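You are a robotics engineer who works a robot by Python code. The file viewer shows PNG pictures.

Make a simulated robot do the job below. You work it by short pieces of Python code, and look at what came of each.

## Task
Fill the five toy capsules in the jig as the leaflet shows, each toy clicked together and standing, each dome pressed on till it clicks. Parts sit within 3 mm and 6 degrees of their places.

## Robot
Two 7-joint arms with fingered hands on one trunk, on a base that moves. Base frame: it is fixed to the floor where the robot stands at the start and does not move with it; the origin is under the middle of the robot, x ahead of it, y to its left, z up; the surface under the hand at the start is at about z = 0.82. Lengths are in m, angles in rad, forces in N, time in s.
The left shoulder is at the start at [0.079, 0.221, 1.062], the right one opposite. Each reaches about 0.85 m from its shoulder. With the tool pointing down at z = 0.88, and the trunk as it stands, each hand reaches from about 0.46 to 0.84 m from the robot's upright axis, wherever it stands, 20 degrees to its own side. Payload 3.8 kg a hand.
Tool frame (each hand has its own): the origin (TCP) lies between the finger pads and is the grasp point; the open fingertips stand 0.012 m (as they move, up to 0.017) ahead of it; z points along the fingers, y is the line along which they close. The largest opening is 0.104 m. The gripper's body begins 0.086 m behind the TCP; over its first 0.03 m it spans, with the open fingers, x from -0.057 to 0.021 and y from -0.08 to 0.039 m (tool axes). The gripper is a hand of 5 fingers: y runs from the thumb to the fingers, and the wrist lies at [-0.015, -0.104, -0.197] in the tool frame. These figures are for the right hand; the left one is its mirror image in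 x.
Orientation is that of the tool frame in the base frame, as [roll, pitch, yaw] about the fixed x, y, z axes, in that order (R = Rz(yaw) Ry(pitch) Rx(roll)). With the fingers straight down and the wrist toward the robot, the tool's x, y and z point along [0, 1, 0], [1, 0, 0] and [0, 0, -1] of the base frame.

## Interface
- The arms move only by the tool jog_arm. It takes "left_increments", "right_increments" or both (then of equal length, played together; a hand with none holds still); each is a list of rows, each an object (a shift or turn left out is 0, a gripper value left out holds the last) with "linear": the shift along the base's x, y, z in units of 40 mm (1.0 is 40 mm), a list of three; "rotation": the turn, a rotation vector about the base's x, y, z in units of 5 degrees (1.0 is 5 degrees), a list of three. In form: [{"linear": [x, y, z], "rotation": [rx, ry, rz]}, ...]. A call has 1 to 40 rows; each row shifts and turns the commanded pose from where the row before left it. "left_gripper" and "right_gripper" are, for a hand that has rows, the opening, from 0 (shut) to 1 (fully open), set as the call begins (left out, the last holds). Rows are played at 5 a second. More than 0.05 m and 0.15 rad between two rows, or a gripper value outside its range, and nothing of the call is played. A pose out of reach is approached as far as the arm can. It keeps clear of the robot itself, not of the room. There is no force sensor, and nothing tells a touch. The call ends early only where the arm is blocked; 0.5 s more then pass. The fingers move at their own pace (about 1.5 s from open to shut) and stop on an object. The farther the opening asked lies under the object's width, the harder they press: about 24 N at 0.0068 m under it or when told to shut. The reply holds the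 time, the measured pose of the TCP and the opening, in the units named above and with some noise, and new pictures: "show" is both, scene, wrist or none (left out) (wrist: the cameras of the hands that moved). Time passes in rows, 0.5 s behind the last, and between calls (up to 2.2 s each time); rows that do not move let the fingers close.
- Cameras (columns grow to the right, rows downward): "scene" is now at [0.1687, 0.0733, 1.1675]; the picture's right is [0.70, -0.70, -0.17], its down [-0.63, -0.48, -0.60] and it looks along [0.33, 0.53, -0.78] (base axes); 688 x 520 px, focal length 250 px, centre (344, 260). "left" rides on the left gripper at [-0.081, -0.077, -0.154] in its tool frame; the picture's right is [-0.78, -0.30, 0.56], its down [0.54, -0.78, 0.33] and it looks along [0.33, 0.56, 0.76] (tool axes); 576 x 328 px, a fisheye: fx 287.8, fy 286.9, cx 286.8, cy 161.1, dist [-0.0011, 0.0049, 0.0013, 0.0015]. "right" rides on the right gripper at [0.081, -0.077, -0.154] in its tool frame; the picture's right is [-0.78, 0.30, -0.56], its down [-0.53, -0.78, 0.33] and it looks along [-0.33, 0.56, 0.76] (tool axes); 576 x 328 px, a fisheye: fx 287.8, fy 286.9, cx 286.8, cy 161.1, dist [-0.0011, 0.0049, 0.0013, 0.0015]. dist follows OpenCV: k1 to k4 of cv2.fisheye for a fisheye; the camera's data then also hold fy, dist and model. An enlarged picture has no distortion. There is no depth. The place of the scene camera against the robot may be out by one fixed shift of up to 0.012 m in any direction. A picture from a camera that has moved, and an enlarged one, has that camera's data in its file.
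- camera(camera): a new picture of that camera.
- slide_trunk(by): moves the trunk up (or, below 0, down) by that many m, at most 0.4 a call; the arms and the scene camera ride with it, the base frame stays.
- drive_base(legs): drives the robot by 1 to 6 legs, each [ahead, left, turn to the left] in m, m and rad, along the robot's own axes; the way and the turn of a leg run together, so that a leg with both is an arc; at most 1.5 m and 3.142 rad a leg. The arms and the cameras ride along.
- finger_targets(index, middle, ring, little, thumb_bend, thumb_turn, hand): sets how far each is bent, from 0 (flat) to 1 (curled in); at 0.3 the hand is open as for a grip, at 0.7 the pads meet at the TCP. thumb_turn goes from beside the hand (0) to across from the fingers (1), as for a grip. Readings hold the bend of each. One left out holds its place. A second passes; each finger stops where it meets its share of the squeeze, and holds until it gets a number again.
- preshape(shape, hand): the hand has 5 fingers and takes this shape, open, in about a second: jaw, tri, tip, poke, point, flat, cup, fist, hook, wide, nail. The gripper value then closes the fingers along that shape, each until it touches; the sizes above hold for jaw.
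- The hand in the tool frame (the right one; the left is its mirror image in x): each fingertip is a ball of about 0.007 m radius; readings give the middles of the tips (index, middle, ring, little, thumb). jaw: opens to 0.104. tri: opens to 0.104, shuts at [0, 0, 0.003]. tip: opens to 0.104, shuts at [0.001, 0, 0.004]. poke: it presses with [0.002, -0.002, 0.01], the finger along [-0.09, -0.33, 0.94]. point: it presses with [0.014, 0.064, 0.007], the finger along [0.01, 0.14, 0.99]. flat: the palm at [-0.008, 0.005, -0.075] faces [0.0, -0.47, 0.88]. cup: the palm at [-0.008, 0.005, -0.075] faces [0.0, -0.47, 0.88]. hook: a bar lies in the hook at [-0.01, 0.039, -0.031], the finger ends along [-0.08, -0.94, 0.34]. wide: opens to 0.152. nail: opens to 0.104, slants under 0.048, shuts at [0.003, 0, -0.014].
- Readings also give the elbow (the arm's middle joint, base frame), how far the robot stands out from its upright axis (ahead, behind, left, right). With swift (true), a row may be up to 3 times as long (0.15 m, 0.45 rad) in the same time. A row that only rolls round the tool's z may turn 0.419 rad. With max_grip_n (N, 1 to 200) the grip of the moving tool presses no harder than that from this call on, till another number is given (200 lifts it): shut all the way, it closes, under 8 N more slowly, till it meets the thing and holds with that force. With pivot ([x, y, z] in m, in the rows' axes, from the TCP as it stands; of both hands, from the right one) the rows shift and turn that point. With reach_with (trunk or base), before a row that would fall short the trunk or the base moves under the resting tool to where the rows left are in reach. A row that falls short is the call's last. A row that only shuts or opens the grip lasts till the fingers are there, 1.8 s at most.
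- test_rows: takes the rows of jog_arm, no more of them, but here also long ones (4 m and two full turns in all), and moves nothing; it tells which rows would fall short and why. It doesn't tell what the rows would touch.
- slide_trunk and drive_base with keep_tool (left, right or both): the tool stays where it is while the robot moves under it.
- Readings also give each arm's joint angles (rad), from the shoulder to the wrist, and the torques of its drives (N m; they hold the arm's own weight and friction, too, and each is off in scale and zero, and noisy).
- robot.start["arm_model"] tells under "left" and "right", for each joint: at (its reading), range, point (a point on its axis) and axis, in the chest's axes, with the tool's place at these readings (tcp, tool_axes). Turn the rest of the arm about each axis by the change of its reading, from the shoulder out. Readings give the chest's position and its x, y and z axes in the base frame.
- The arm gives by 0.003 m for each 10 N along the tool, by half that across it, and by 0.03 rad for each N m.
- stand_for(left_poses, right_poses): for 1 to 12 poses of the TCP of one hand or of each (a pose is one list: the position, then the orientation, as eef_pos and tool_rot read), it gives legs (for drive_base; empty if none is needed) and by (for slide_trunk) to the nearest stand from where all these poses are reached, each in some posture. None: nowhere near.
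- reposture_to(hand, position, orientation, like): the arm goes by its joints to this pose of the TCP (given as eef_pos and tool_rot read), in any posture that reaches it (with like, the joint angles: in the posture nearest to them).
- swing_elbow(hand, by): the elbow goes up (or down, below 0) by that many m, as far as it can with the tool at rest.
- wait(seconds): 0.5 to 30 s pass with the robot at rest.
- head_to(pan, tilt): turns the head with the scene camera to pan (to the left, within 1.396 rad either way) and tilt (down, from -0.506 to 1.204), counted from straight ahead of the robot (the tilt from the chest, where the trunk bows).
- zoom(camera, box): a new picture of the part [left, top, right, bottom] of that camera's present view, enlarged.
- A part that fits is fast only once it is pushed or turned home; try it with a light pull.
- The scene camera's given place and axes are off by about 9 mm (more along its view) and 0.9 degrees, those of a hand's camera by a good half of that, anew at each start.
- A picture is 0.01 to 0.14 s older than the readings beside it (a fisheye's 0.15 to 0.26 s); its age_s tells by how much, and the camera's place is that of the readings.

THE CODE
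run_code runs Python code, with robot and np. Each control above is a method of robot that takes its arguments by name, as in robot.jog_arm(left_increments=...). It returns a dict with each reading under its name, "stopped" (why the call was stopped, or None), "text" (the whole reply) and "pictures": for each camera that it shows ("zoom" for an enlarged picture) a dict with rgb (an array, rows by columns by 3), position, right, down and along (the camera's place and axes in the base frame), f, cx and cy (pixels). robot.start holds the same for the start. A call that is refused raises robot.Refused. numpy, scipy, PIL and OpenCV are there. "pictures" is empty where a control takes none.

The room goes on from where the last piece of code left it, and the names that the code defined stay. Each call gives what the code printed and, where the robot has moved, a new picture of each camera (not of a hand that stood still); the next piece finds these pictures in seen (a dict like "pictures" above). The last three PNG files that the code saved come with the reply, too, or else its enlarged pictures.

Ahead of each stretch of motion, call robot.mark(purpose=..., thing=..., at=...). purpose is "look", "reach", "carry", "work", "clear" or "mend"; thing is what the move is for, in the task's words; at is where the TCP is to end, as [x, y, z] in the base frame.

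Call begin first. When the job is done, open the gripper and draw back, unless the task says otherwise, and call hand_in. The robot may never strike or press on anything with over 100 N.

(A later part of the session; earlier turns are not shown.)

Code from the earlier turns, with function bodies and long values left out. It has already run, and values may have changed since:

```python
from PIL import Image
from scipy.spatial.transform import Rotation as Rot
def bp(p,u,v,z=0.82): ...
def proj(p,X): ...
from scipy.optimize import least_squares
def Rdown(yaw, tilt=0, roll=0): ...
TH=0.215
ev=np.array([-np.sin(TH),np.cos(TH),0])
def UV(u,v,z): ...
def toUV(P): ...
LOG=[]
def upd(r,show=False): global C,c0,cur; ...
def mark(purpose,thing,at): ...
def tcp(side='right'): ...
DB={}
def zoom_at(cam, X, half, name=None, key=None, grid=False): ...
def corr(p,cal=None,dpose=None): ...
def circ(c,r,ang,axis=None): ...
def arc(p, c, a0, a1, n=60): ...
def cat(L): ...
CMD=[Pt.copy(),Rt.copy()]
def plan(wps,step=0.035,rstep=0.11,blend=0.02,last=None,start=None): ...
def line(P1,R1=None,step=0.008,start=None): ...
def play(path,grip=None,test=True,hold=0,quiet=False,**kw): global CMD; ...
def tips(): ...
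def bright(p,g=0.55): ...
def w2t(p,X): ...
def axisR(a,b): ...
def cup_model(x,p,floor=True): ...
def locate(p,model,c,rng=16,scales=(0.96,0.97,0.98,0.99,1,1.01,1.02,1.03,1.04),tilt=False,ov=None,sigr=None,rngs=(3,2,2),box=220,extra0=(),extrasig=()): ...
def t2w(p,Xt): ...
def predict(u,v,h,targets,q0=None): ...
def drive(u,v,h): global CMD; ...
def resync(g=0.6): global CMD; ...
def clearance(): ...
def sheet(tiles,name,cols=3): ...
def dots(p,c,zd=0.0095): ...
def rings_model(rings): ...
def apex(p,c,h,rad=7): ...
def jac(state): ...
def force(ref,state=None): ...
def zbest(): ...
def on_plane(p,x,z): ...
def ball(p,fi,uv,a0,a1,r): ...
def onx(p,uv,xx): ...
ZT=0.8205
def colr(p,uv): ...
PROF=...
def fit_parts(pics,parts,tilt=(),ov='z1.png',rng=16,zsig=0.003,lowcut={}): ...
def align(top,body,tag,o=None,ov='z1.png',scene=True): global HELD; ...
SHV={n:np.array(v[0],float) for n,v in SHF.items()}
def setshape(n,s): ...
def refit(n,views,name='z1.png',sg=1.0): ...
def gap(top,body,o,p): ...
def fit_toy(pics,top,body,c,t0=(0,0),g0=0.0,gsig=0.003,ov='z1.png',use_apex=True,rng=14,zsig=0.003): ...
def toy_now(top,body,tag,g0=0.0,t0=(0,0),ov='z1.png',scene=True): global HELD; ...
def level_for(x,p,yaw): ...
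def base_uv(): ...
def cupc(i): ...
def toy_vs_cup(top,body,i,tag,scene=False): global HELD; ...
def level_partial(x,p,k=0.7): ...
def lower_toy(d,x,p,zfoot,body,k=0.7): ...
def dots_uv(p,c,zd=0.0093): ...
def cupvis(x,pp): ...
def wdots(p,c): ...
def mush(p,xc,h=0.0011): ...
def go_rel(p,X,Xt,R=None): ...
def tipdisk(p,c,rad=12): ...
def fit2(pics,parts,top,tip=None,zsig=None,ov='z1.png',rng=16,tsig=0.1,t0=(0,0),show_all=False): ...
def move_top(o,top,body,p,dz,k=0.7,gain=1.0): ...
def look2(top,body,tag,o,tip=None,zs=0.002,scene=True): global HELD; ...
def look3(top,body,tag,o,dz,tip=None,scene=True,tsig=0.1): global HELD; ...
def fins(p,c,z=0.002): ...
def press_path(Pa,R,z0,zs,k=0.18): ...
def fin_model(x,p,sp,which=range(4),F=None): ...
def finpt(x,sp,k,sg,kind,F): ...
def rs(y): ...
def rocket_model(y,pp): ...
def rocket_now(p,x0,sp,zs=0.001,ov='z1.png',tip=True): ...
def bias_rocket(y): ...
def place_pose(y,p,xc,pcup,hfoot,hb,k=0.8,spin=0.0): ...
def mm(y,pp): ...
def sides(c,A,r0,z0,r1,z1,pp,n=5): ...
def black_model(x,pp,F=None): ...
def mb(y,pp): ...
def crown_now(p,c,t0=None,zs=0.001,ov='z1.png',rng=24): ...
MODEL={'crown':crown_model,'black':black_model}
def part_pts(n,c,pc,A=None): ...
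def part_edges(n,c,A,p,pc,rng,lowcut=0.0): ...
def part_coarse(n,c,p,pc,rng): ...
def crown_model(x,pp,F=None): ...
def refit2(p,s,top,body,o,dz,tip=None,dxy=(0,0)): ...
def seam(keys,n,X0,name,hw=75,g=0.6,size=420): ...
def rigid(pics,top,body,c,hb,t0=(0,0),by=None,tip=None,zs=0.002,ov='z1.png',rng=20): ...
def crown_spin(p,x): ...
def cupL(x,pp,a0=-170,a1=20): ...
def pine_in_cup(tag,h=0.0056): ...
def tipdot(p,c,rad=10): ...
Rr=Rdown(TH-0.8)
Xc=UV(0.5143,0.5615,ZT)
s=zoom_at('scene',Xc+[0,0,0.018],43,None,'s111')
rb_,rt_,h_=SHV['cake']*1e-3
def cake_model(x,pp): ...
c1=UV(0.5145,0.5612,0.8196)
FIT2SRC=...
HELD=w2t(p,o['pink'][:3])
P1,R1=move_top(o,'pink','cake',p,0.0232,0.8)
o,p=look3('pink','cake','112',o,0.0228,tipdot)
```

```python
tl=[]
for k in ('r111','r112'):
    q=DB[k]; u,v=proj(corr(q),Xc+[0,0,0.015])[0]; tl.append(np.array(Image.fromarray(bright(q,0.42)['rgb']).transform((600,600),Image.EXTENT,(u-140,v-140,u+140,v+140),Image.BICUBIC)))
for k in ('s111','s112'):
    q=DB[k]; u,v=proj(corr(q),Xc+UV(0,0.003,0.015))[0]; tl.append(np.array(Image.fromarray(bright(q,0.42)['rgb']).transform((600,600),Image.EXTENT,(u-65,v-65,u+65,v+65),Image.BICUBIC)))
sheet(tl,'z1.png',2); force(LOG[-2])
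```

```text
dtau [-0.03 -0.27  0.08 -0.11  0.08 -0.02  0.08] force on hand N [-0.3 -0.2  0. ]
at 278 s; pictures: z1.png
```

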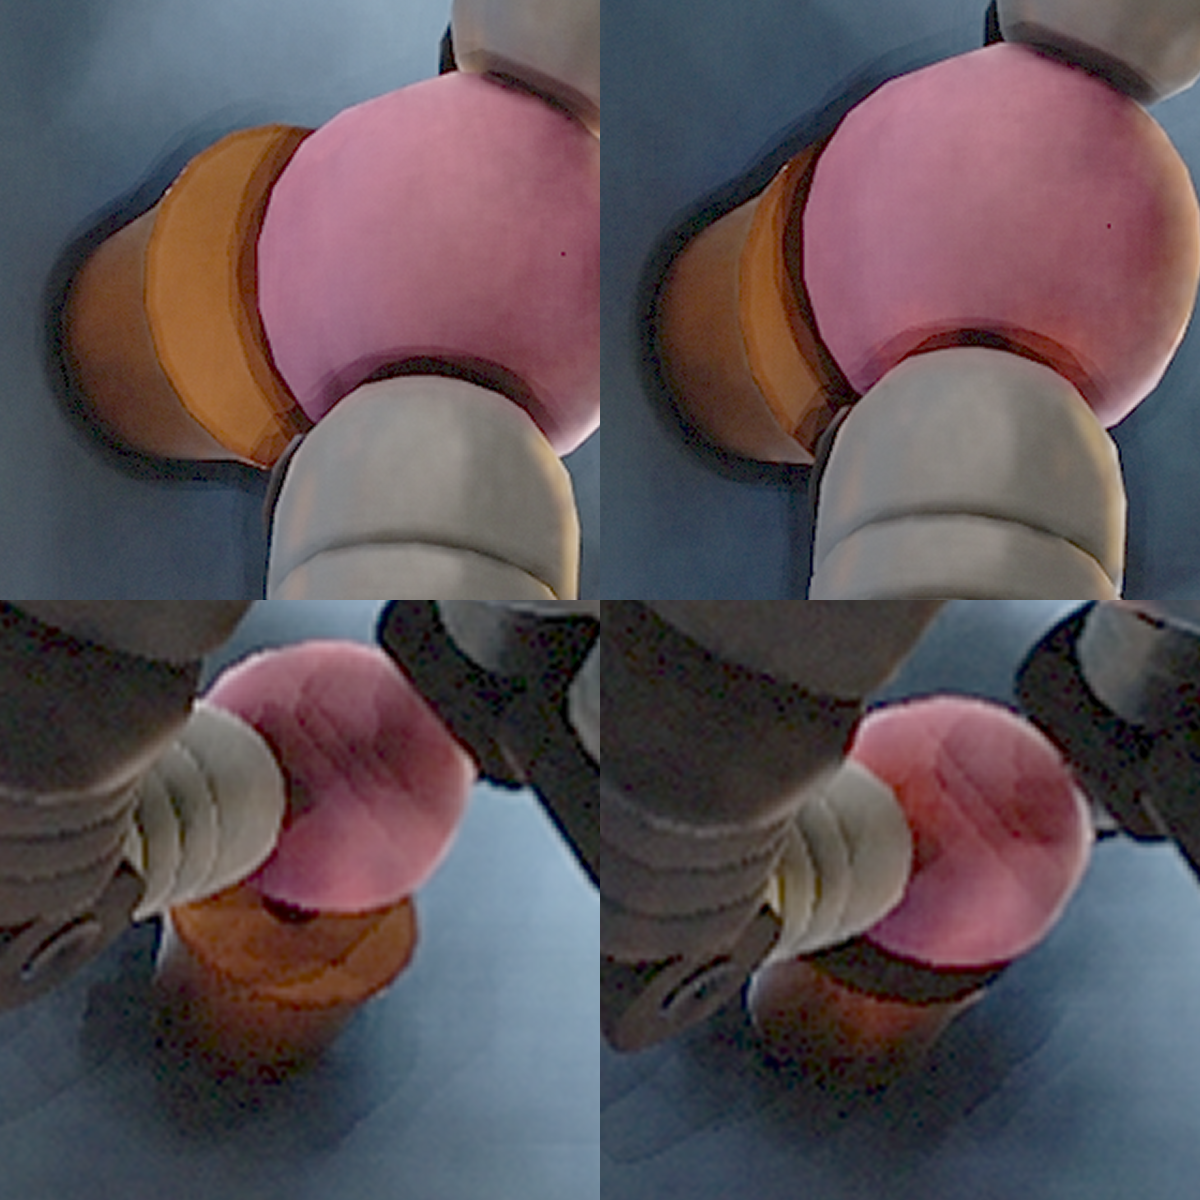

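```python
def man(k,pts,ox=0,oy=0):
    q=DB[k]
    if k[0]=='r': u,v=proj(corr(q),Xc+[0,0,0.015])[0]; h=140
    else: u,v=proj(corr(q),Xc+UV(0,0.003,0.015))[0]; h=65
    return (np.array(pts,float)-[ox,oy])*(2*h/600)+[u-h,v-h]
def ringfit(q,uv,z,r=None):
    Q=np.array([bp(corr(q),a,b,z) for a,b in uv]); y=least_squares(lambda y:np.linalg.norm(Q[:,:2]-y[:2],axis=1)-(r or y[2]),np.r_[Xc[:2],0.01],x_scale=1e-3).x; return np.r_[y[:2],z],y[2]
T1,r1=ringfit(DB['r111'],man('r111',[(143,280),(150,225),(175,180),(230,133),(275,125),(150,340),(175,400),(215,445),(262,466)]),ZT+0.016); print(toUV(T1),r1)
for hh in (0.014,0.015,0.016,0.017):
    B1,r2=ringfit(DB['r111'],man('r111',[(80,270),(68,310),(68,350),(80,400),(105,438),(135,457)]),ZT+0.016-hh); print(hh,(toUV(B1-T1)*1e3).round(1),r2)
def cake_model(x,pp):
    c=np.array(x[:3]); A=axisR(*x[3:5]) if len(x)>3 else np.eye(3); n=A[:,2]
    return cat([circ(c+n*h_,rt_,arc(pp,c,-58,58,50),A),sides(c,A,rb_,0.002,rt_-0.0004,h_-0.003,pp,6)])
rb_,rt_,h_=0.0083,0.01034,0.0156; PROF['cake']=[(8.1,0),(10.34,15.6)]; MODEL['cake']=cake_model
p,s=DB['r112'],DB['s112']
T2,_=ringfit(p,man('r112',[(738,280),(748,220),(783,168),(745,340),(770,400),(810,458)],600),o['pink'][2]-0.006,0.01034)
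T3,_=ringfit(s,man('s112',[(810,965),(860,992),(930,1003),(985,990)],600,600),o['pink'][2]-0.006+0.0046,0.01034)
o=fit2([p,s],{'pink':o['pink'][:3],'cake':T2-[0,0,h_]},'pink',tipdot,init={'cake':[T2-[0,0,h_],T3-[0,0,h_]]},t0=o['pink'][3:5])
```

```text
[0.5146 0.5625 0.8365] 0.010368685450776396
0.014 [ -0.3   0.  -14. ] 0.007976333538055531
0.015 [ -0.4  -0.6 -15. ] 0.008021694603383618
0.016 [ -0.4  -1.2 -16. ] 0.008067099712546742
0.017 [ -0.4  -1.8 -17. ] 0.008112403991012587
pink pts [34, 49] uv [0.5158 0.5608 0.8427] tool [ 3.3 -1.7 -7.5] lean uv [-1.4 -0.3]
cake pts [52, 59] uv [0.5144 0.5626 0.8217] tool [ 3.5 -2.8 13.5]
  med px 0.3 shift [-2.8  2.7  0.8]
  top - body mm [ 1.36 -1.82 20.98]
at 278 s; pictures: z1.png
```

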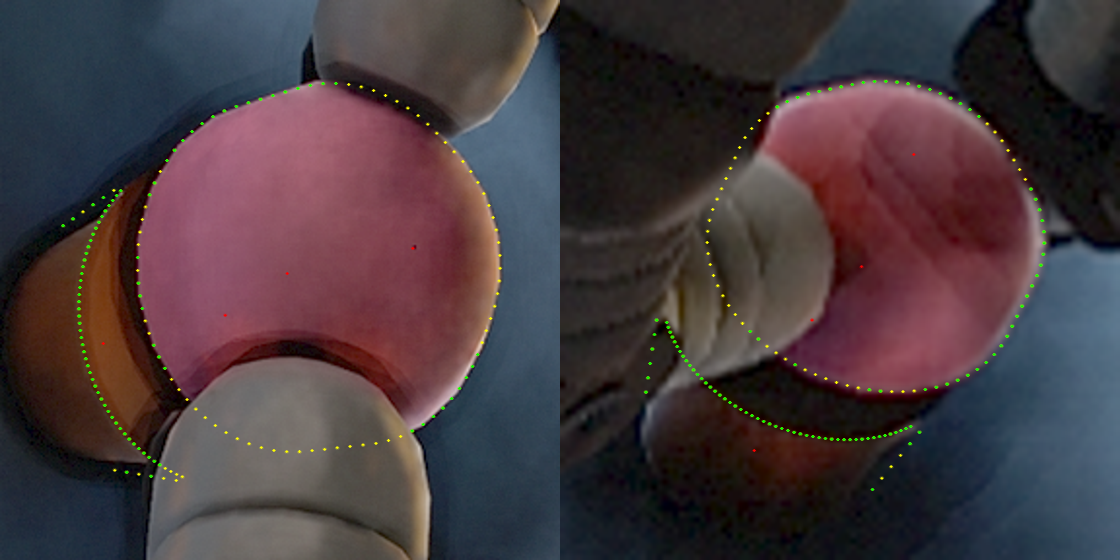

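```python
def cake_model(x,pp):
    c=np.array(x[:3]); A=axisR(*x[3:5]) if len(x)>3 else np.eye(3); n=A[:,2]
    return circ(c+n*h_,rt_,arc(pp,c,-58,58,60),A)
h_=0.0150; PROF['cake']=[(8.0,0),(10.34,15.0)]; MODEL['cake']=cake_model
o=fit2([p,s],{'pink':o['pink'][:3],'cake':T2-[0,0,h_]},'pink',tipdot,init={'cake':[T2-[0,0,h_],T3-[0,0,h_]]},t0=o['pink'][3:5],ov=None)
HELD=w2t(p,o['pink'][:3]); dz=(o['pink']-o['cake'])[2]
P1,R1=move_top(o,'pink','cake',p,dz-0.0003,0.0,gain=0.8)
r=play([(CMD[0]+(P1-CMD[0])*k,R1) for k in (0.6,1.0)],hold=2)
o,p=look3('pink','cake','113',o,dz-0.0003,tipdot)
```

```text
pink pts [33, 49] uv [0.5158 0.5608 0.8427] tool [ 3.3 -1.7 -7.5] lean uv [-1.4 -0.3]
cake pts [56, 60] uv [0.5143 0.5626 0.8223] tool [ 3.4 -2.9 13. ]
  med px 0.28 shift [-1.9  2.5 -0.1]
  top - body mm [ 1.42 -1.83 20.39]
t 279.2 cmd [0.5126 0.5603 0.8345] rd-cmd [ 0.5 -1.1 -0.2] cam-cmd [ 1.2 -1.9 -0.1] rot [ 4. -5. -4.] [ 6. -1. -5.] w 0.0159
pink pts [39, 54] uv [0.5152 0.5615 0.842 ] tool [ 3.2 -1.7 -7.6] lean uv [-1.3  0.1]
cake pts [56, 58] uv [0.5149 0.5622 0.8222] tool [ 3.4 -1.3 12.2]
  med px 0.23 shift [-4.   3.4  1.6]
  top - body mm [ 0.3  -0.64 19.77]
at 279 s; pictures: scene, z1.png
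```

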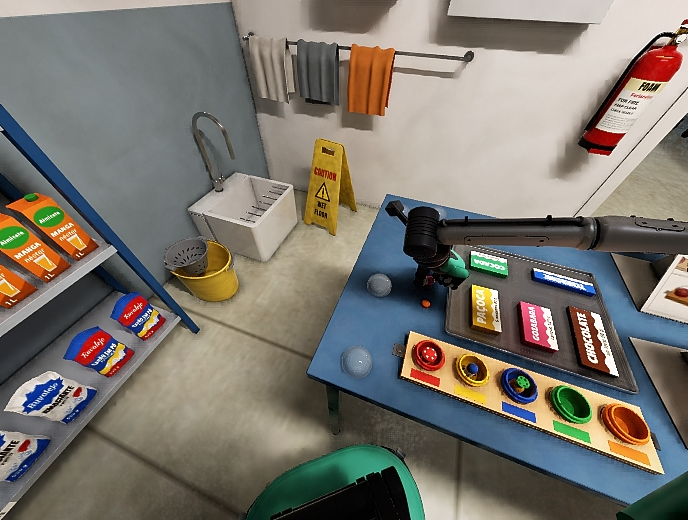

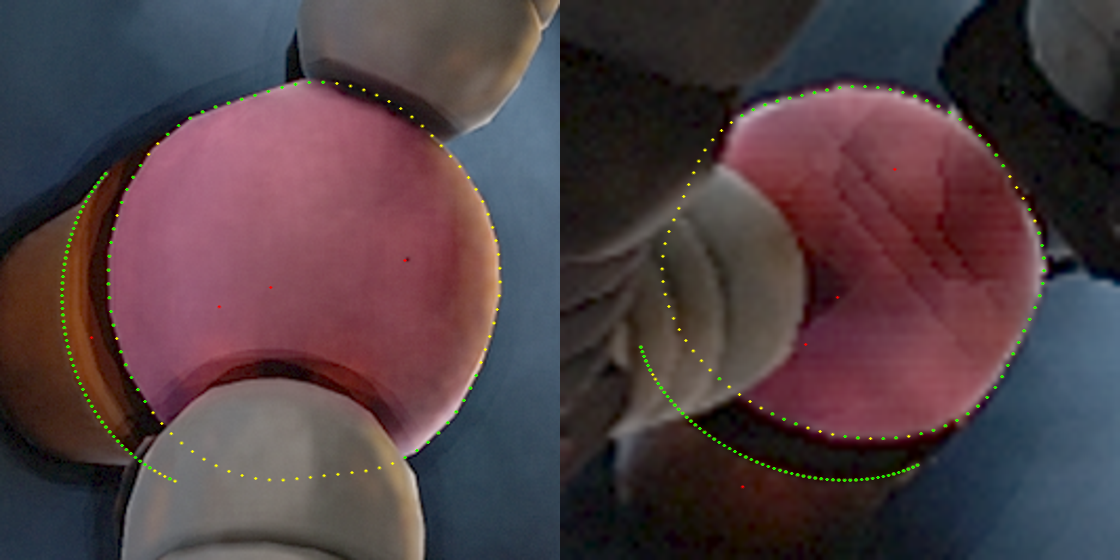

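```python
HELD=w2t(p,o['pink'][:3])
d=(o['cake'][:3]-o['pink'][:3])*[0.8,0.8,0]
mark('work','pink top',CMD[0]+d-[0,0,0.007])
ref=cur; Pa=CMD[0]+d; Ra=CMD[1]
r=play([(Pa-[0,0,z],Ra) for z in (0.0003,0.0015,0.003,0.0045,0.006,0.0072)],hold=2); force(ref); tips()
p=zoom_at('right',Xc+[0,0,0.015],52,None,'r114'); s=zoom_at('scene',Xc+[0,0,0.015],43,None,'s114')
o1=fit2([p],{'pink':t2w(p,HELD)},'pink',tipdot,ov=None)
def views(keys,X,name,hr=140,hs=65,g=0.45,size=600,cols=2):
    tl=[]
    for k in keys:
        q=DB[k]; h=hr if q['cam']=='right' else hs; u,v=proj(corr(q),X+(0 if q['cam']=='right' else ev*0.003))[0]; tl.append(np.array(Image.fromarray(bright(q,g)['rgb']).transform((size,size),Image.EXTENT,(u-h,v-h,u+h,v+h),Image.BICUBIC)))
    sheet(tl,name,cols)
views(['r114','s114'],Xc+[0,0,0.015],'z1.png')
```

```text
t 280.9 cmd [0.5123 0.5608 0.8273] rd-cmd [2.1 0.2 1.6] cam-cmd [ 2.5 -0.1  0.8] rot [ 6. -3. -7.] [ 5. -5. -6.] w 0.0166
dtau [-1.48 -0.21 -1.25 -0.06  0.38  0.27  0.01] force on hand N [ 0.  -0.2  4. ]
tips [[3.9, 15.0, -14.4], [-9.4, -3.0, -56.5], [2.8, -16.5, -15.0]] bend [0.73, 1.0, 1.0, 1.0, 0.5, 1.0]
pink pts [42] uv [0.5162 0.5637 0.8365] tool [ 3.1 -1.6 -8.3] lean uv [-0.3  0.2]
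  med px 0.43 shift
at 281 s; pictures: scene, right, z1.png
```

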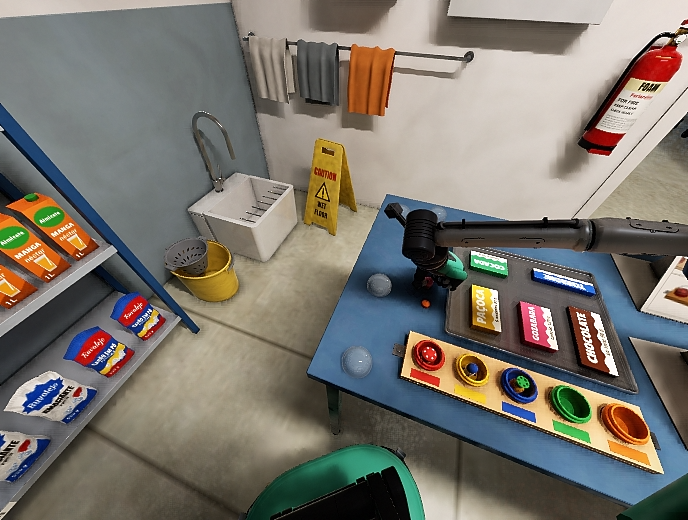

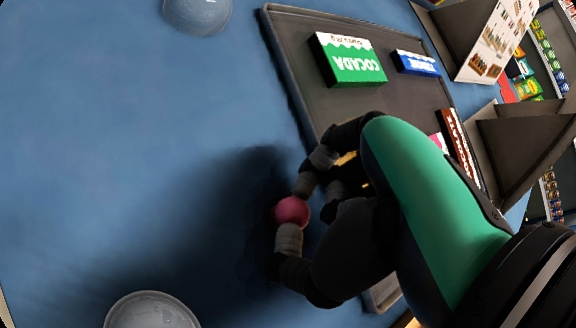

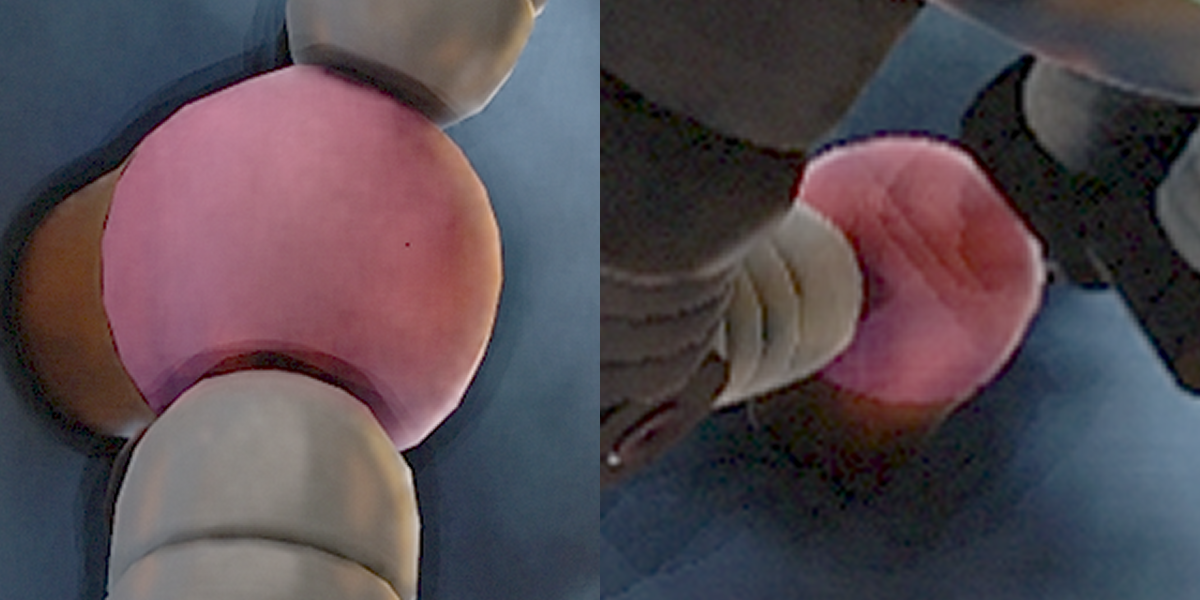

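```python
Pl=CMD[0].copy()
Ax=Pl+Ra@w2t(p,o1['pink'][:3]); Ax[2]=0
P1=Ax-Rr@np.array([0.0034,-0.0012,0.0]); P1[2]=Pl[2]+0.0185; print(toUV(Pl),toUV(P1))
r=play([(Pl+[0,0,0.001],Ra),(Pl+[0,0,0.002],Ra),(Pl+[0,0,0.006],Ra),(np.r_[(Pl+P1)[:2]/2,Pl[2]+0.013],Rr),(P1,Rr)],grip=0.027,max_grip_n=200,quiet=True)
r=play([],grip=0.004,hold=2); tips()
p=zoom_at('right',Xc+[0,0,0.015],52,None,'r115'); s=zoom_at('scene',Xc+[0,0,0.015],43,None,'s115')
o1=fit2([p],{'pink':np.r_[o1['pink'][:2],ZT+0.0155]},'pink',None,zsig={'pink':0.0005},tsig=0.005,rng=24,ov='z2.png')
views(['r115','s115'],Xc+[0,0,0.015],'z1.png')
```

```text
[0.5123 0.5608 0.8273] [0.5121 0.5605 0.8458]
t 284.2 cmd [0.5121 0.5605 0.8458] rd-cmd [ 1.3 -0.5  0.7] cam-cmd [ 0.9 -0.9  1. ] rot [ 5. -4. -6.] [ 4. -3. -5.] w 0.0042
tips [[3.9, 8.9, -13.9], [-9.1, -3.4, -47.3], [2.7, -9.9, -14.9]] bend [0.75, 0.93, 0.95, 0.96, 0.5, 1.0]
pink pts [53] uv [0.5147 0.5627 0.837 ] tool [ 3.3 -1.1  9.8] lean uv [0.1 0.1]
  med px 0.41 shift
at 284 s; pictures: scene, right, z2.png, z1.png
```

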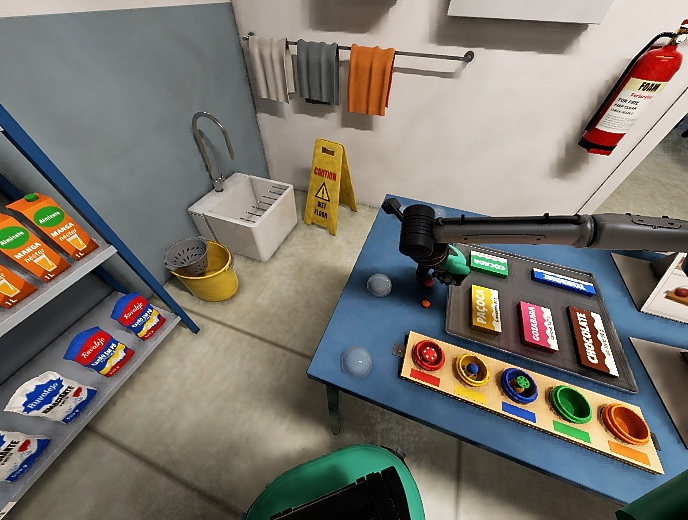

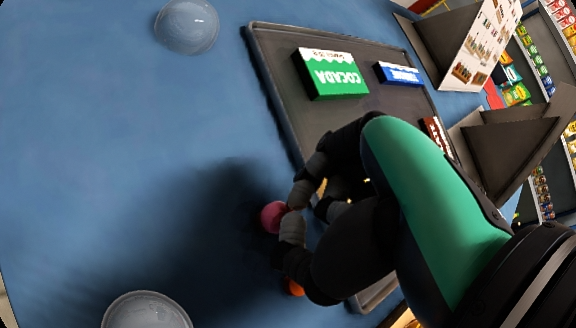

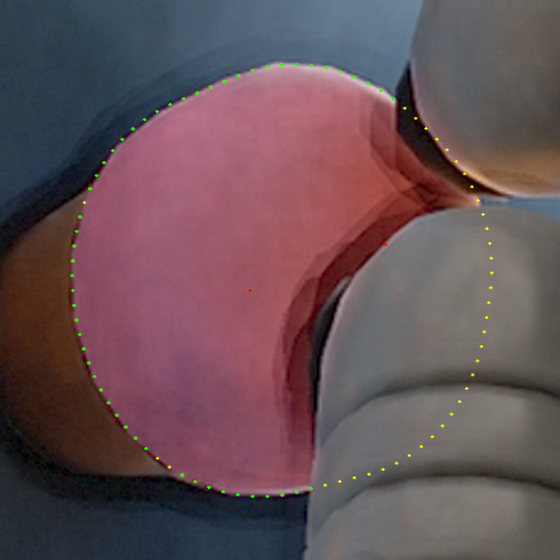

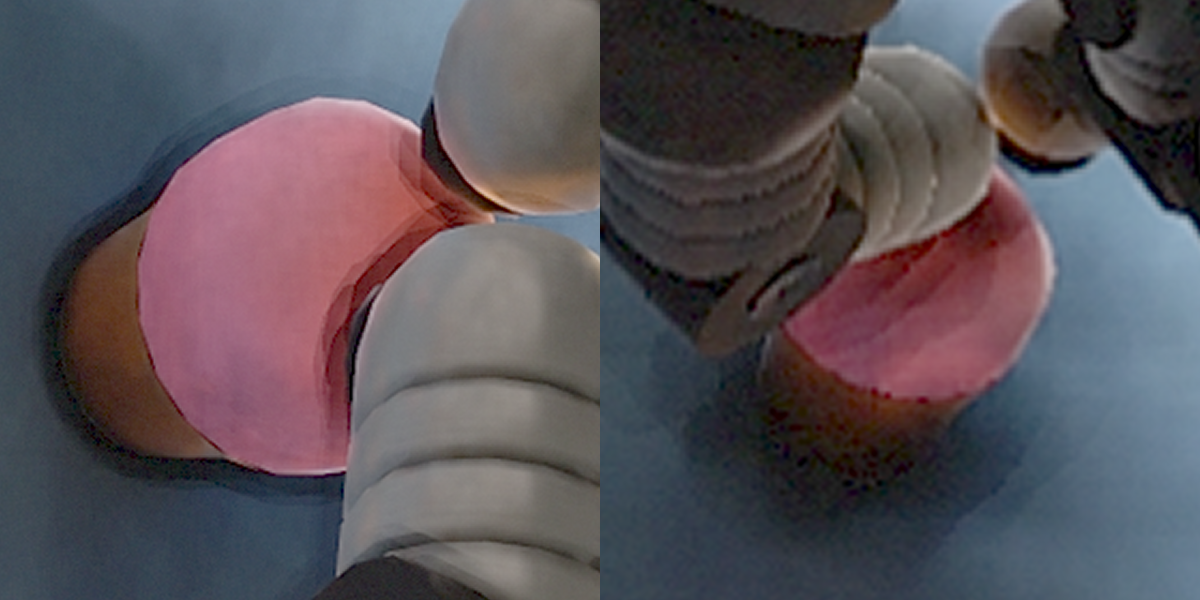

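```python
ref=cur; Pa=CMD[0].copy()
r=play(press_path(Pa,Rr,0.0042,(0.003,0.005,0.007,0.009,0.0105)),hold=2); force(ref); tips()
p=zoom_at('right',Xc+[0,0,0.015],52,None,'r116')
o2=fit2([p],{'pink':np.r_[o1['pink'][:2],ZT+0.016]},'pink',None,zsig={'pink':0.0005},tsig=0.005,rng=24,ov=None)
h=w2t(p,o2['pink'][:3])*1e3; assert abs(h[0]-3.3)<1.6 and abs(h[1]+1.1)<1.8
r=play(press_path(Pa,Rr,0.0042,(0.0125,0.0145,0.0165)),hold=2); force(ref); tips()
p=zoom_at('right',Xc+[0,0,0.015],52,None,'r117'); s=zoom_at('scene',Xc+[0,0,0.015],43,None,'s117')
views(['r115','r116','r117','s117'],Xc+[0,0,0.015],'z1.png')
```

```text
t 286.1 cmd [0.5113 0.5614 0.8353] rd-cmd [ 0.4 -1.3  3.1] cam-cmd [ 2.  -1.9  3. ] rot [ 7. -7. -7.] [ 7. -6. -7.] w 0.0053
dtau [-3.35 -0.9  -2.62  0.43  1.1   0.71 -0.11] force on hand N [ 2.  -0.6  8.1]
tips [[5.1, 7.3, -15.7], [-7.8, -2.8, -51.1], [3.0, -5.7, -19.3]] bend [0.76, 0.95, 0.98, 0.99, 1.0, 1.0]
pink pts [47] uv [0.5145 0.5645 0.8365] tool [ 4.3 -2.9  1.8] lean uv [0.  0.1]
  med px 0.27 shift 
t 287.6 cmd [0.5106 0.5621 0.8293] rd-cmd [ 2.4 -0.9  9. ] cam-cmd [ 2.3 -2.1  7.3] rot [ 9. -9. -9.] [ 10. -10.  -9.] w 0.0057
dtau [-7.16 -1.93 -5.42  0.19  2.26  1.12 -0.23] force on hand N [ 3.6  0.1 16.6]
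tips [[4.1, 6.8, -16.7], [-8.3, -2.1, -58.5], [3.6, -4.7, -19.1]] bend [0.76, 1.0, 1.0, 1.0, 1.0, 1.0]
at 288 s; pictures: scene, right, z1.png
```

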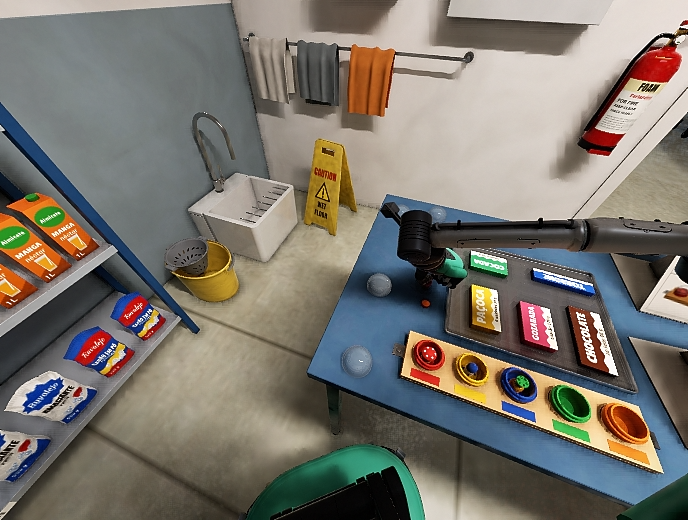

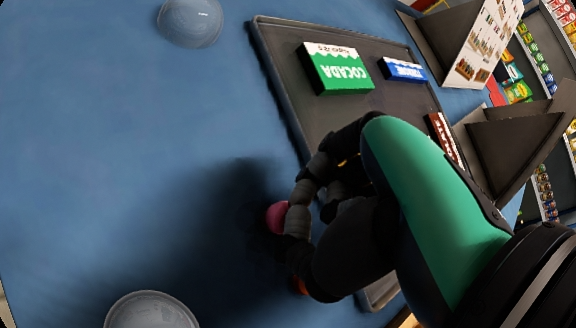

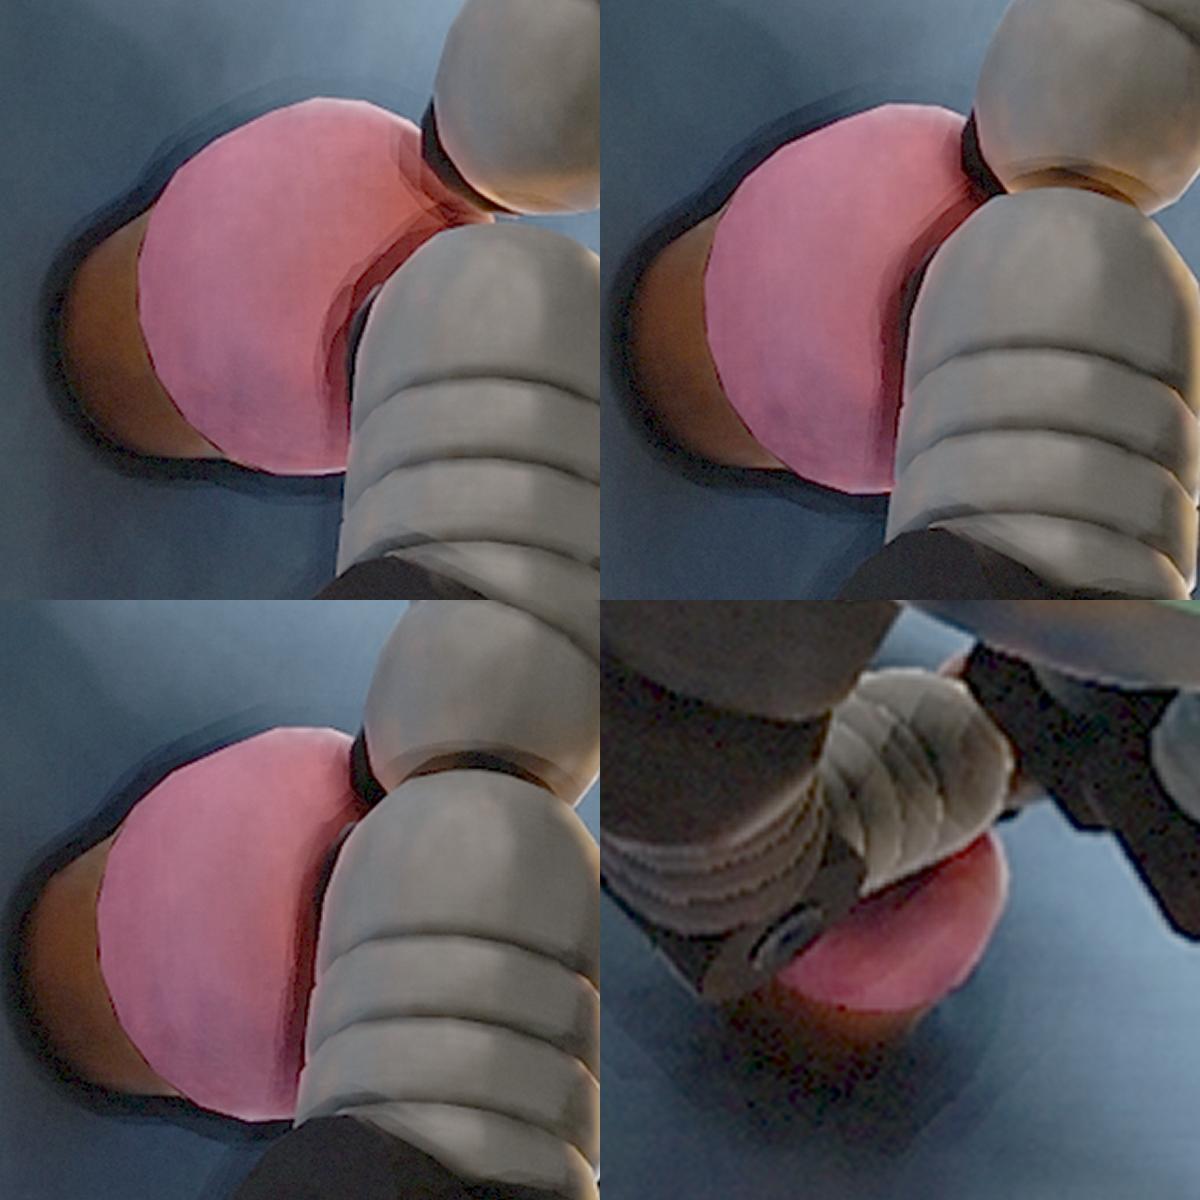

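```python
Pc=CMD[0].copy()
r=play([(Pc+Rr@np.array([0,-0.3*z,z]),Rr) for z in (0.0017,0.0032)],hold=1); force(ref)
zoom_at('right',Xc+[0,0,0.015],52,None,'r118')
Pu=Pa+Rr@np.array([0.0,0,0.002])
r=play([(CMD[0]+(Pu-CMD[0])*k,Rr) for k in (0.35,0.7,1.0)],quiet=True)
mark('reach','cupcake',Pu-[0,0,0.014])
r=play([(Pu,Rr),(Pu,Rr),(Pu-[0,0,0.003],Rr),(Pu-[0,0,0.008],Rr),(Pu-[0,0,0.011],Rr)],grip=0.031,hold=2); tips()
p=zoom_at('right',Xc+[0,0,0.015],52,None,'r119'); s=zoom_at('scene',Xc+[0,0,0.015],43,None,'s119')
o1=fit2([p],{'pink':np.r_[o1['pink'][:2],ZT+0.0158]},'pink',tipdot,zsig={'pink':0.0007},rng=24,ov='z2.png')
views(['r119','s119'],Xc+[0,0,0.015],'z1.png')
```

```text
t 288.7 cmd [0.5099 0.5628 0.8261] rd-cmd [ 2.7 -0.2 10.6] cam-cmd [ 2.5 -0.4  9.9] rot [ 13. -13.  -8.] [ 13. -12.  -9.] w 0.0065
dtau [-8.58 -2.67 -7.04  0.18  2.81  1.55 -0.22] force on hand N [ 3.9 -0.5 21.4]
t 291.7 cmd [0.5121 0.5605 0.8328] rd-cmd [ 2.2 -0.4  0.7] cam-cmd [ 2.2 -1.  -0.1] rot [ 5. -3. -5.] [ 5. -2. -5.] w 0.0307
tips [[2.2, 22.2, -13.7], [-9.1, -3.3, -46.5], [2.0, -23.9, -15.1]] bend [0.7, 0.93, 0.95, 0.96, 0.5, 1.0]
pink pts [59] uv [0.5132 0.5662 0.8378] tool [ 3.8 -5.6 -5.2] lean uv [ 0.  -0.3]
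  med px 0.37 shift
at 292 s; pictures: scene, right, z2.png, z1.png
```

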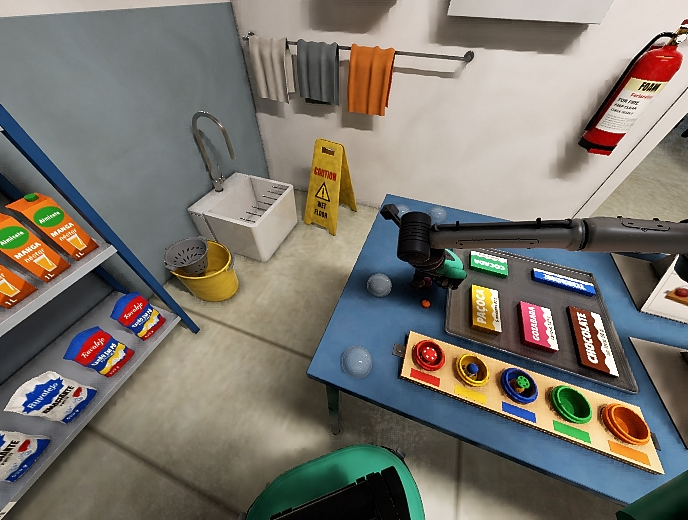

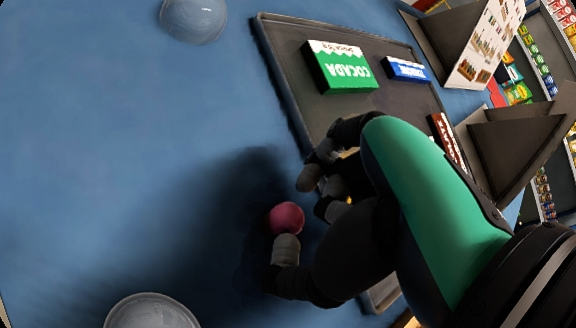

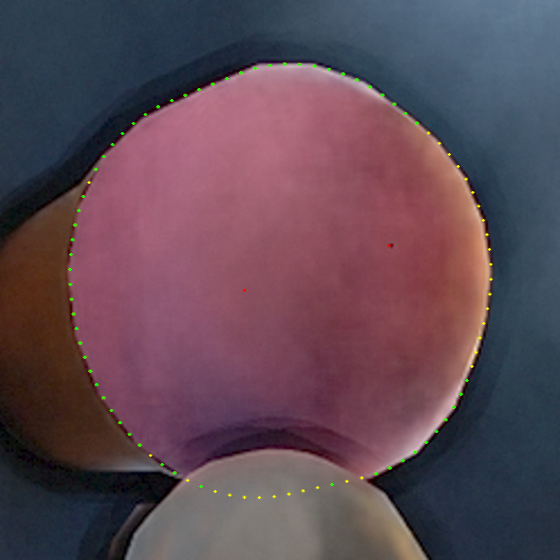

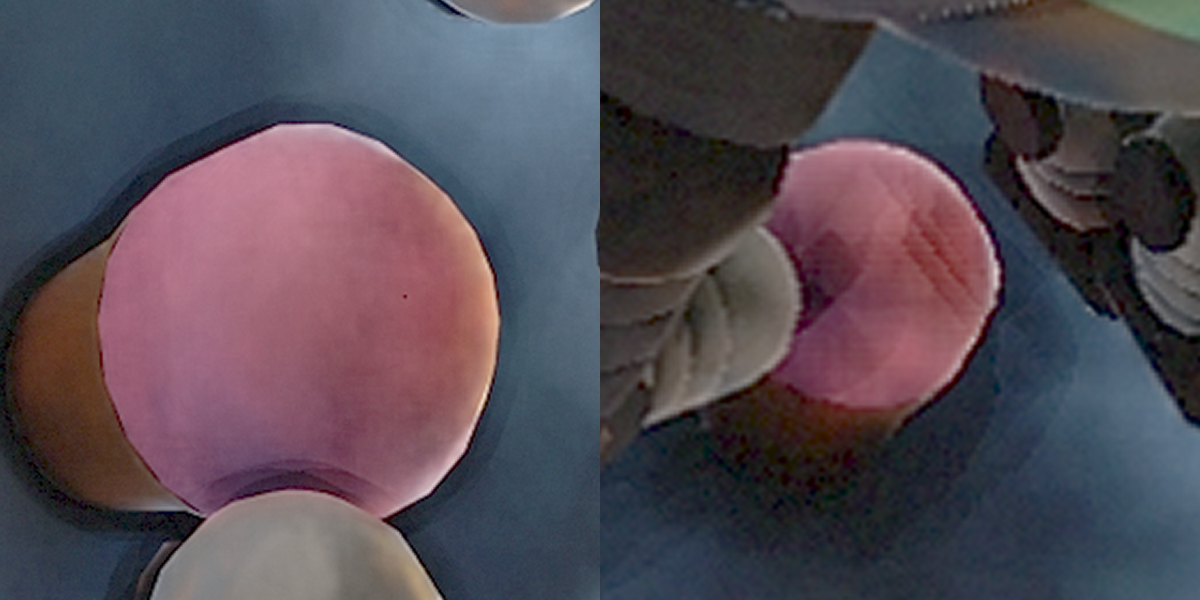

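```python
X=on_plane(p,o1['pink'],ZT+0.0163); print((w2t(p,X)*1e3).round(1))
P1=go_rel(p,X,[0.0027,-0.0013,-0.0064])
r=play([(CMD[0]+(P1-CMD[0])*0.6,Rr),(P1,Rr)],quiet=True)
r=play([],grip=0.0,hold=5,max_grip_n=5); tips()
mark('carry','cupcake',cupc(3)+[0,0,-0.007])
r=play(line(CMD[0]+[0,0,0.021],step=0.007),hold=2); tips()
HELD=np.array([0.0027,-0.0013,-0.0064])
p=zoom_at('right',tcp()[0]+[0,0,0.005],52,None,'r120'); s=zoom_at('scene',tcp()[0],43,None,'s120')
o1=fit2([p],{'pink':t2w(p,HELD)},'pink',tipdot,zsig={'pink':0.002},rng=24,ov='z2.png')
views(['r120','s120'],o1['pink'][:3],'z1.png')
```

```text
[ 3.3 -5.2 -4.2]
t 294.6 cmd [0.5099 0.5638 0.8305] rd-cmd [ 2.7 -0.2  0.7] cam-cmd [1.8 0.6 0.8] rot [ 5. -3. -5.] [ 4. -4. -5.] w 0.0146
tips [[2.2, 15.5, -13.4], [-8.1, -2.3, -56.2], [3.3, -15.8, -14.9]] bend [0.73, 0.99, 1.0, 1.0, 0.5, 1.0]
t 295.7 cmd [0.5099 0.5638 0.8515] rd-cmd [ 1.2 -0.6  0.7] cam-cmd [ 1.2 -1.7 -0.1] rot [ 5. -3. -5.] [ 3. -3. -6.] w 0.0144
tips [[2.5, 14.2, -13.1], [-7.7, -2.6, -56.9], [3.3, -15.8, -14.9]] bend [0.73, 1.0, 1.0, 1.0, 0.5, 1.0]
pink pts [41] uv [0.5126 0.5657 0.858 ] tool [ 3.7 -1.6 -6.5] lean uv [-1.8  2. ]
  med px 0.44 shift
at 296 s; pictures: scene, right, z2.png, z1.png
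```

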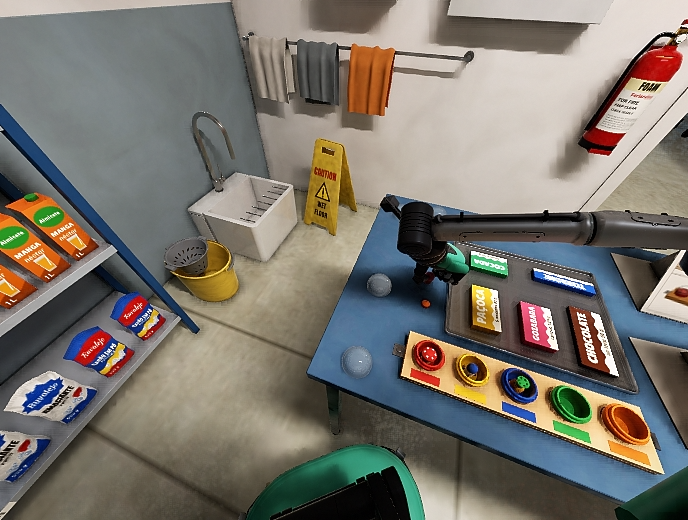

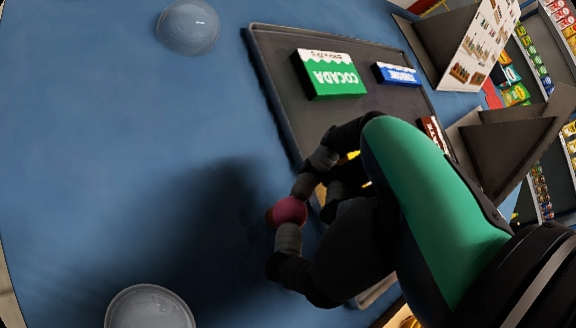

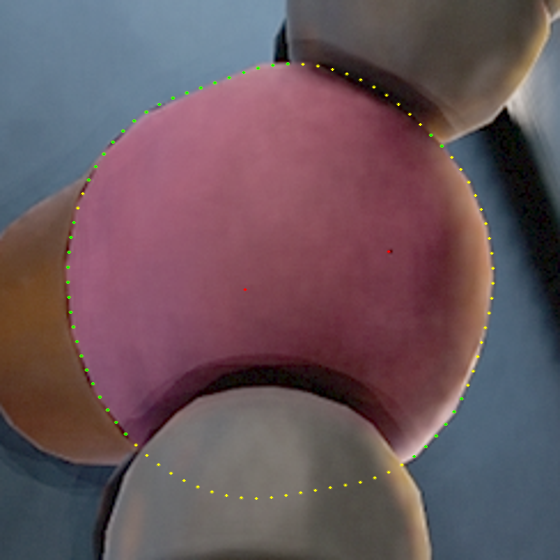

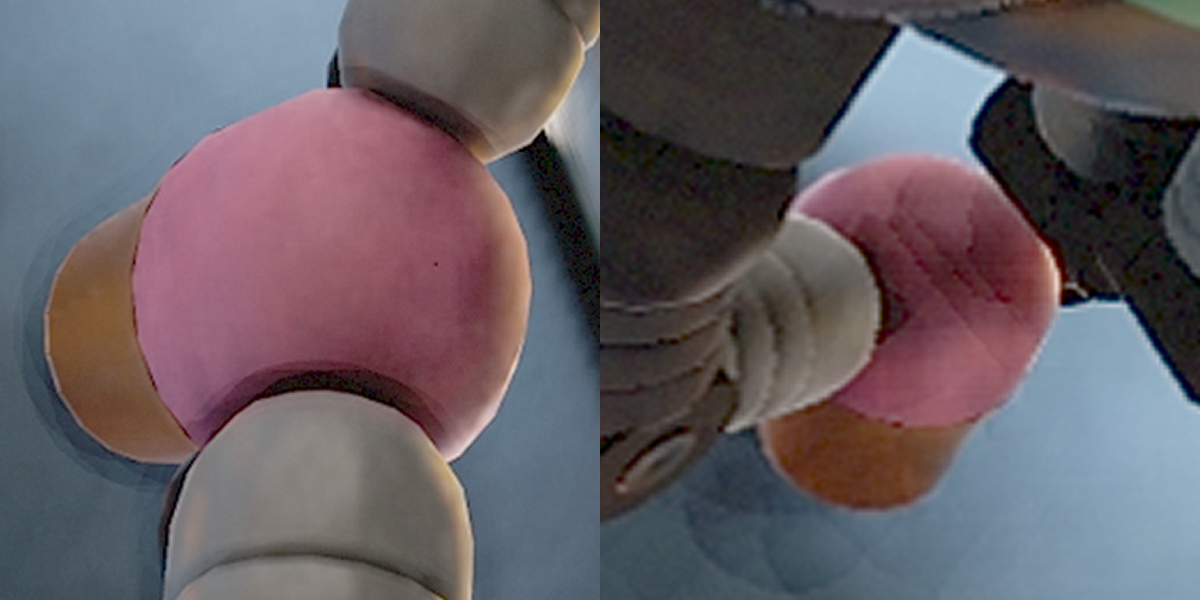

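```python
HELD=w2t(p,o1['pink'][:3])
for st in [(-0.19,0.40,0.40),(-0.19,0.43,0.45)]:
    print(st); predict(st[0],st[1],TH+st[2],[(UV(0.341,0.315,0.85),Rdown(TH-0.6)),(UV(0.462,0.56,0.813),Rdown(TH+0.0)),(UV(0.293,0.099,0.83),Rdown(TH+0.4)),(UV(0.341,0.24,0.85),Rdown(TH-0.1)),(UV(0.29,0.66,0.83),Rdown(TH+0.0)),(UV(0.465,0.665,0.83),Rdown(TH+0.0))])
def cakefoot(x,pp):
    c=np.array(x[:3]); A=axisR(*x[3:5]) if len(x)>3 else np.eye(3); n=A[:,2]
    return circ(c,rb_,arc(pp,c,-70,70,40),A)
rb_=0.008; MODEL['cake']=cakefoot
for hb in (0.0145,0.015,0.0155,0.016):
    x=rigid([p,s],'pink','cake',t2w(p,HELD),hb,t0=o1['pink'][3:5],tip=tipdot,ov='z1.png' if hb==0.015 else None)
```

```text
(-0.19, 0.4, 0.4)
[0.341 0.315 0.85 ] q [ 1.42  1.04 -1.73  2.02  0.72 -1.61  2.1 ] e 0.0000 elbow [0.174 0.056 1.146] leaflet dist 0.245
[0.462 0.56  0.813] q [ 1.4   0.27 -1.71  0.99  0.79 -1.07  1.43] e 0.0001 elbow [0.204 0.273 1.114] leaflet dist 0.244
[0.293 0.099 0.83 ] q [ 1.28  1.96 -1.82  2.1   1.03 -0.35  0.47] e 0.0000 elbow [-0.036 -0.08   1.217] leaflet dist 0.184
[0.341 0.24  0.85 ] q [ 1.57  1.46 -1.94  2.18  0.57 -1.1   1.58] e 0.0000 elbow [ 0.093 -0.032  1.176] leaflet dist 0.211
[0.29 0.66 0.83] q [ 1.44  0.07 -1.78  1.29  0.76 -1.41  1.81] e 0.0001 elbow [0.187 0.329 1.121] leaflet dist 0.219
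[0.465 0.665 0.83 ] q [ 1.39 -0.3  -1.79  0.15  1.06 -0.93  1.15] e 0.0200 elbow [0.155 0.382 1.121] leaflet dist 0.332
(-0.19, 0.43, 0.45)
[0.341 0.315 0.85 ] q [ 1.41  1.22 -1.74  2.1   0.69 -1.56  2.08] e 0.0000 elbow [0.163 0.062 1.155] leaflet dist 0.256
[0.462 0.56  0.813] q [ 1.41  0.47 -1.72  1.19  0.76 -1.1   1.49] e 0.0000 elbow [0.221 0.266 1.119] leaflet dist 0.246
[0.293 0.099 0.83 ] q [ 1.03  2.04 -1.7   2.06  1.24 -0.18  0.31] e 0.0002 elbow [-0.023 -0.039  1.252] leaflet dist 0.184
[0.341 0.24  0.85 ] q [ 1.57  1.64 -1.97  2.22  0.56 -1.03  1.51] e 0.0000 elbow [ 0.069 -0.016  1.18 ] leaflet dist 0.211
[0.29 0.66 0.83] q [ 1.47  0.24 -1.81  1.48  0.75 -1.44  1.89] e 0.0000 elbow [0.211 0.332 1.128] leaflet dist 0.219
[0.465 0.665 0.83 ] q [ 1.43  0.03 -1.73  0.63  0.91 -1.05  1.34] e 0.0001 elbow [0.184 0.388 1.12 ] leaflet dist 0.319
pink uv [0.5125 0.5658 0.8579] tool [ 3.6 -1.7 -6.4] lean uv [-1.4  1.7] pts [42, 59, 39, 40] med 0.45
pink uv [0.5125 0.5656 0.8579] tool [ 3.6 -1.6 -6.4] lean uv [-1.4  2.3] pts [42, 60, 38, 40] med 0.43
pink uv [0.5127 0.5656 0.8579] tool [ 3.7 -1.4 -6.4] lean uv [-2.4  2.5] pts [42, 59, 33, 40] med 0.4
pink uv [0.5127 0.5655 0.8579] tool [ 3.6 -1.4 -6.5] lean uv [-2.7  3.2] pts [41, 61, 32, 40] med 0.52
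at 296 s; pictures: z1.png
```

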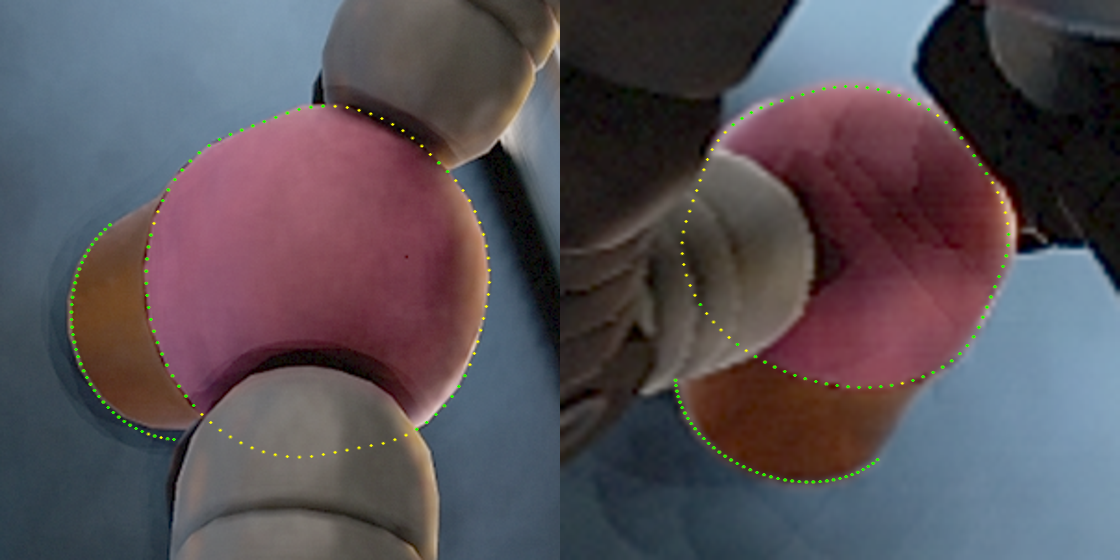

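```python
rb_=0.0077
x=rigid([p,s],'pink','cake',t2w(p,HELD),0.0153,t0=o1['pink'][3:5],tip=tipdot,ov=None); HELD=w2t(p,x[:3])
S=(-0.19,0.42,0.42); dh=cur['robot x, y, heading'][2]-TH-S[2]
R1=level_for(x,p,-0.6+dh)
rel=Rot.from_euler('z',dh).apply(UV(0.345,0.322,0)-UV(S[0],S[1],0)); P1=UV(*base_uv(),0.886)+rel; print(toUV(P1))
r=play(plan([(CMD[0]+[0,0,0.02],CMD[1]),(P1,R1)],step=0.025,rstep=0.12)); tips()
drive(*S); clearance(); resync(1.0)
pc_=zoom_at('right',cupc(3),62,None,'r121c'); xc=locate(pc_,lambda x,pp:cup_model(x,pp,False),cupc(3),rng=26,ov='z2.png',box=250)
p=zoom_at('right',tcp()[0]+[0,0,0.005],52,None,'r121')
x=rigid([p],'pink','cake',t2w(p,HELD),0.0153,tip=tipdot)
```

```text
pink uv [0.5126 0.5657 0.8579] tool [ 3.6 -1.6 -6.5] lean uv [-1.8  2.1] pts [41, 59, 39, 40] med 0.37
[0.5263 0.6009 0.886 ]
t 297.6 cmd [0.5263 0.6009 0.886 ] rd-cmd [ 0.4 -0.2  0.1] cam-cmd [ 0.2 -0.9 -1.2] rot [  7.  -2. -11.] [  7.  -3. -10.] w 0.0144
tips [[2.5, 14.2, -13.1], [-7.7, -2.6, -56.9], [3.3, -15.8, -14.9]] bend [0.73, 1.0, 1.0, 1.0, 0.5, 1.0]
base uv [-0.1895  0.4198] head 0.415 tcp [0.3444 0.3207 0.8857]
t 299.7 z 0.8857 chest [-0.2805, 0.3665, 1.1959] elbow [0.1645 0.056  1.1619]
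elbow [0.1621 0.0543 1.1628] wrist [0.255  0.3614 1.0886] axis-to-leaflet [np.float64(0.265), np.float64(0.502)]
score 0.76 in 128/180 uv [0.3422 0.3154 0.8547] tool [-8.4  1.3 30.8]
pink uv [0.3479 0.3254 0.8916] tool [ 3.5 -1.4 -5.9] lean uv [-0.2 -1.1] pts [58, 40] med 0.46
at 300 s; pictures: scene, right, left, z2.png, z1.png
```

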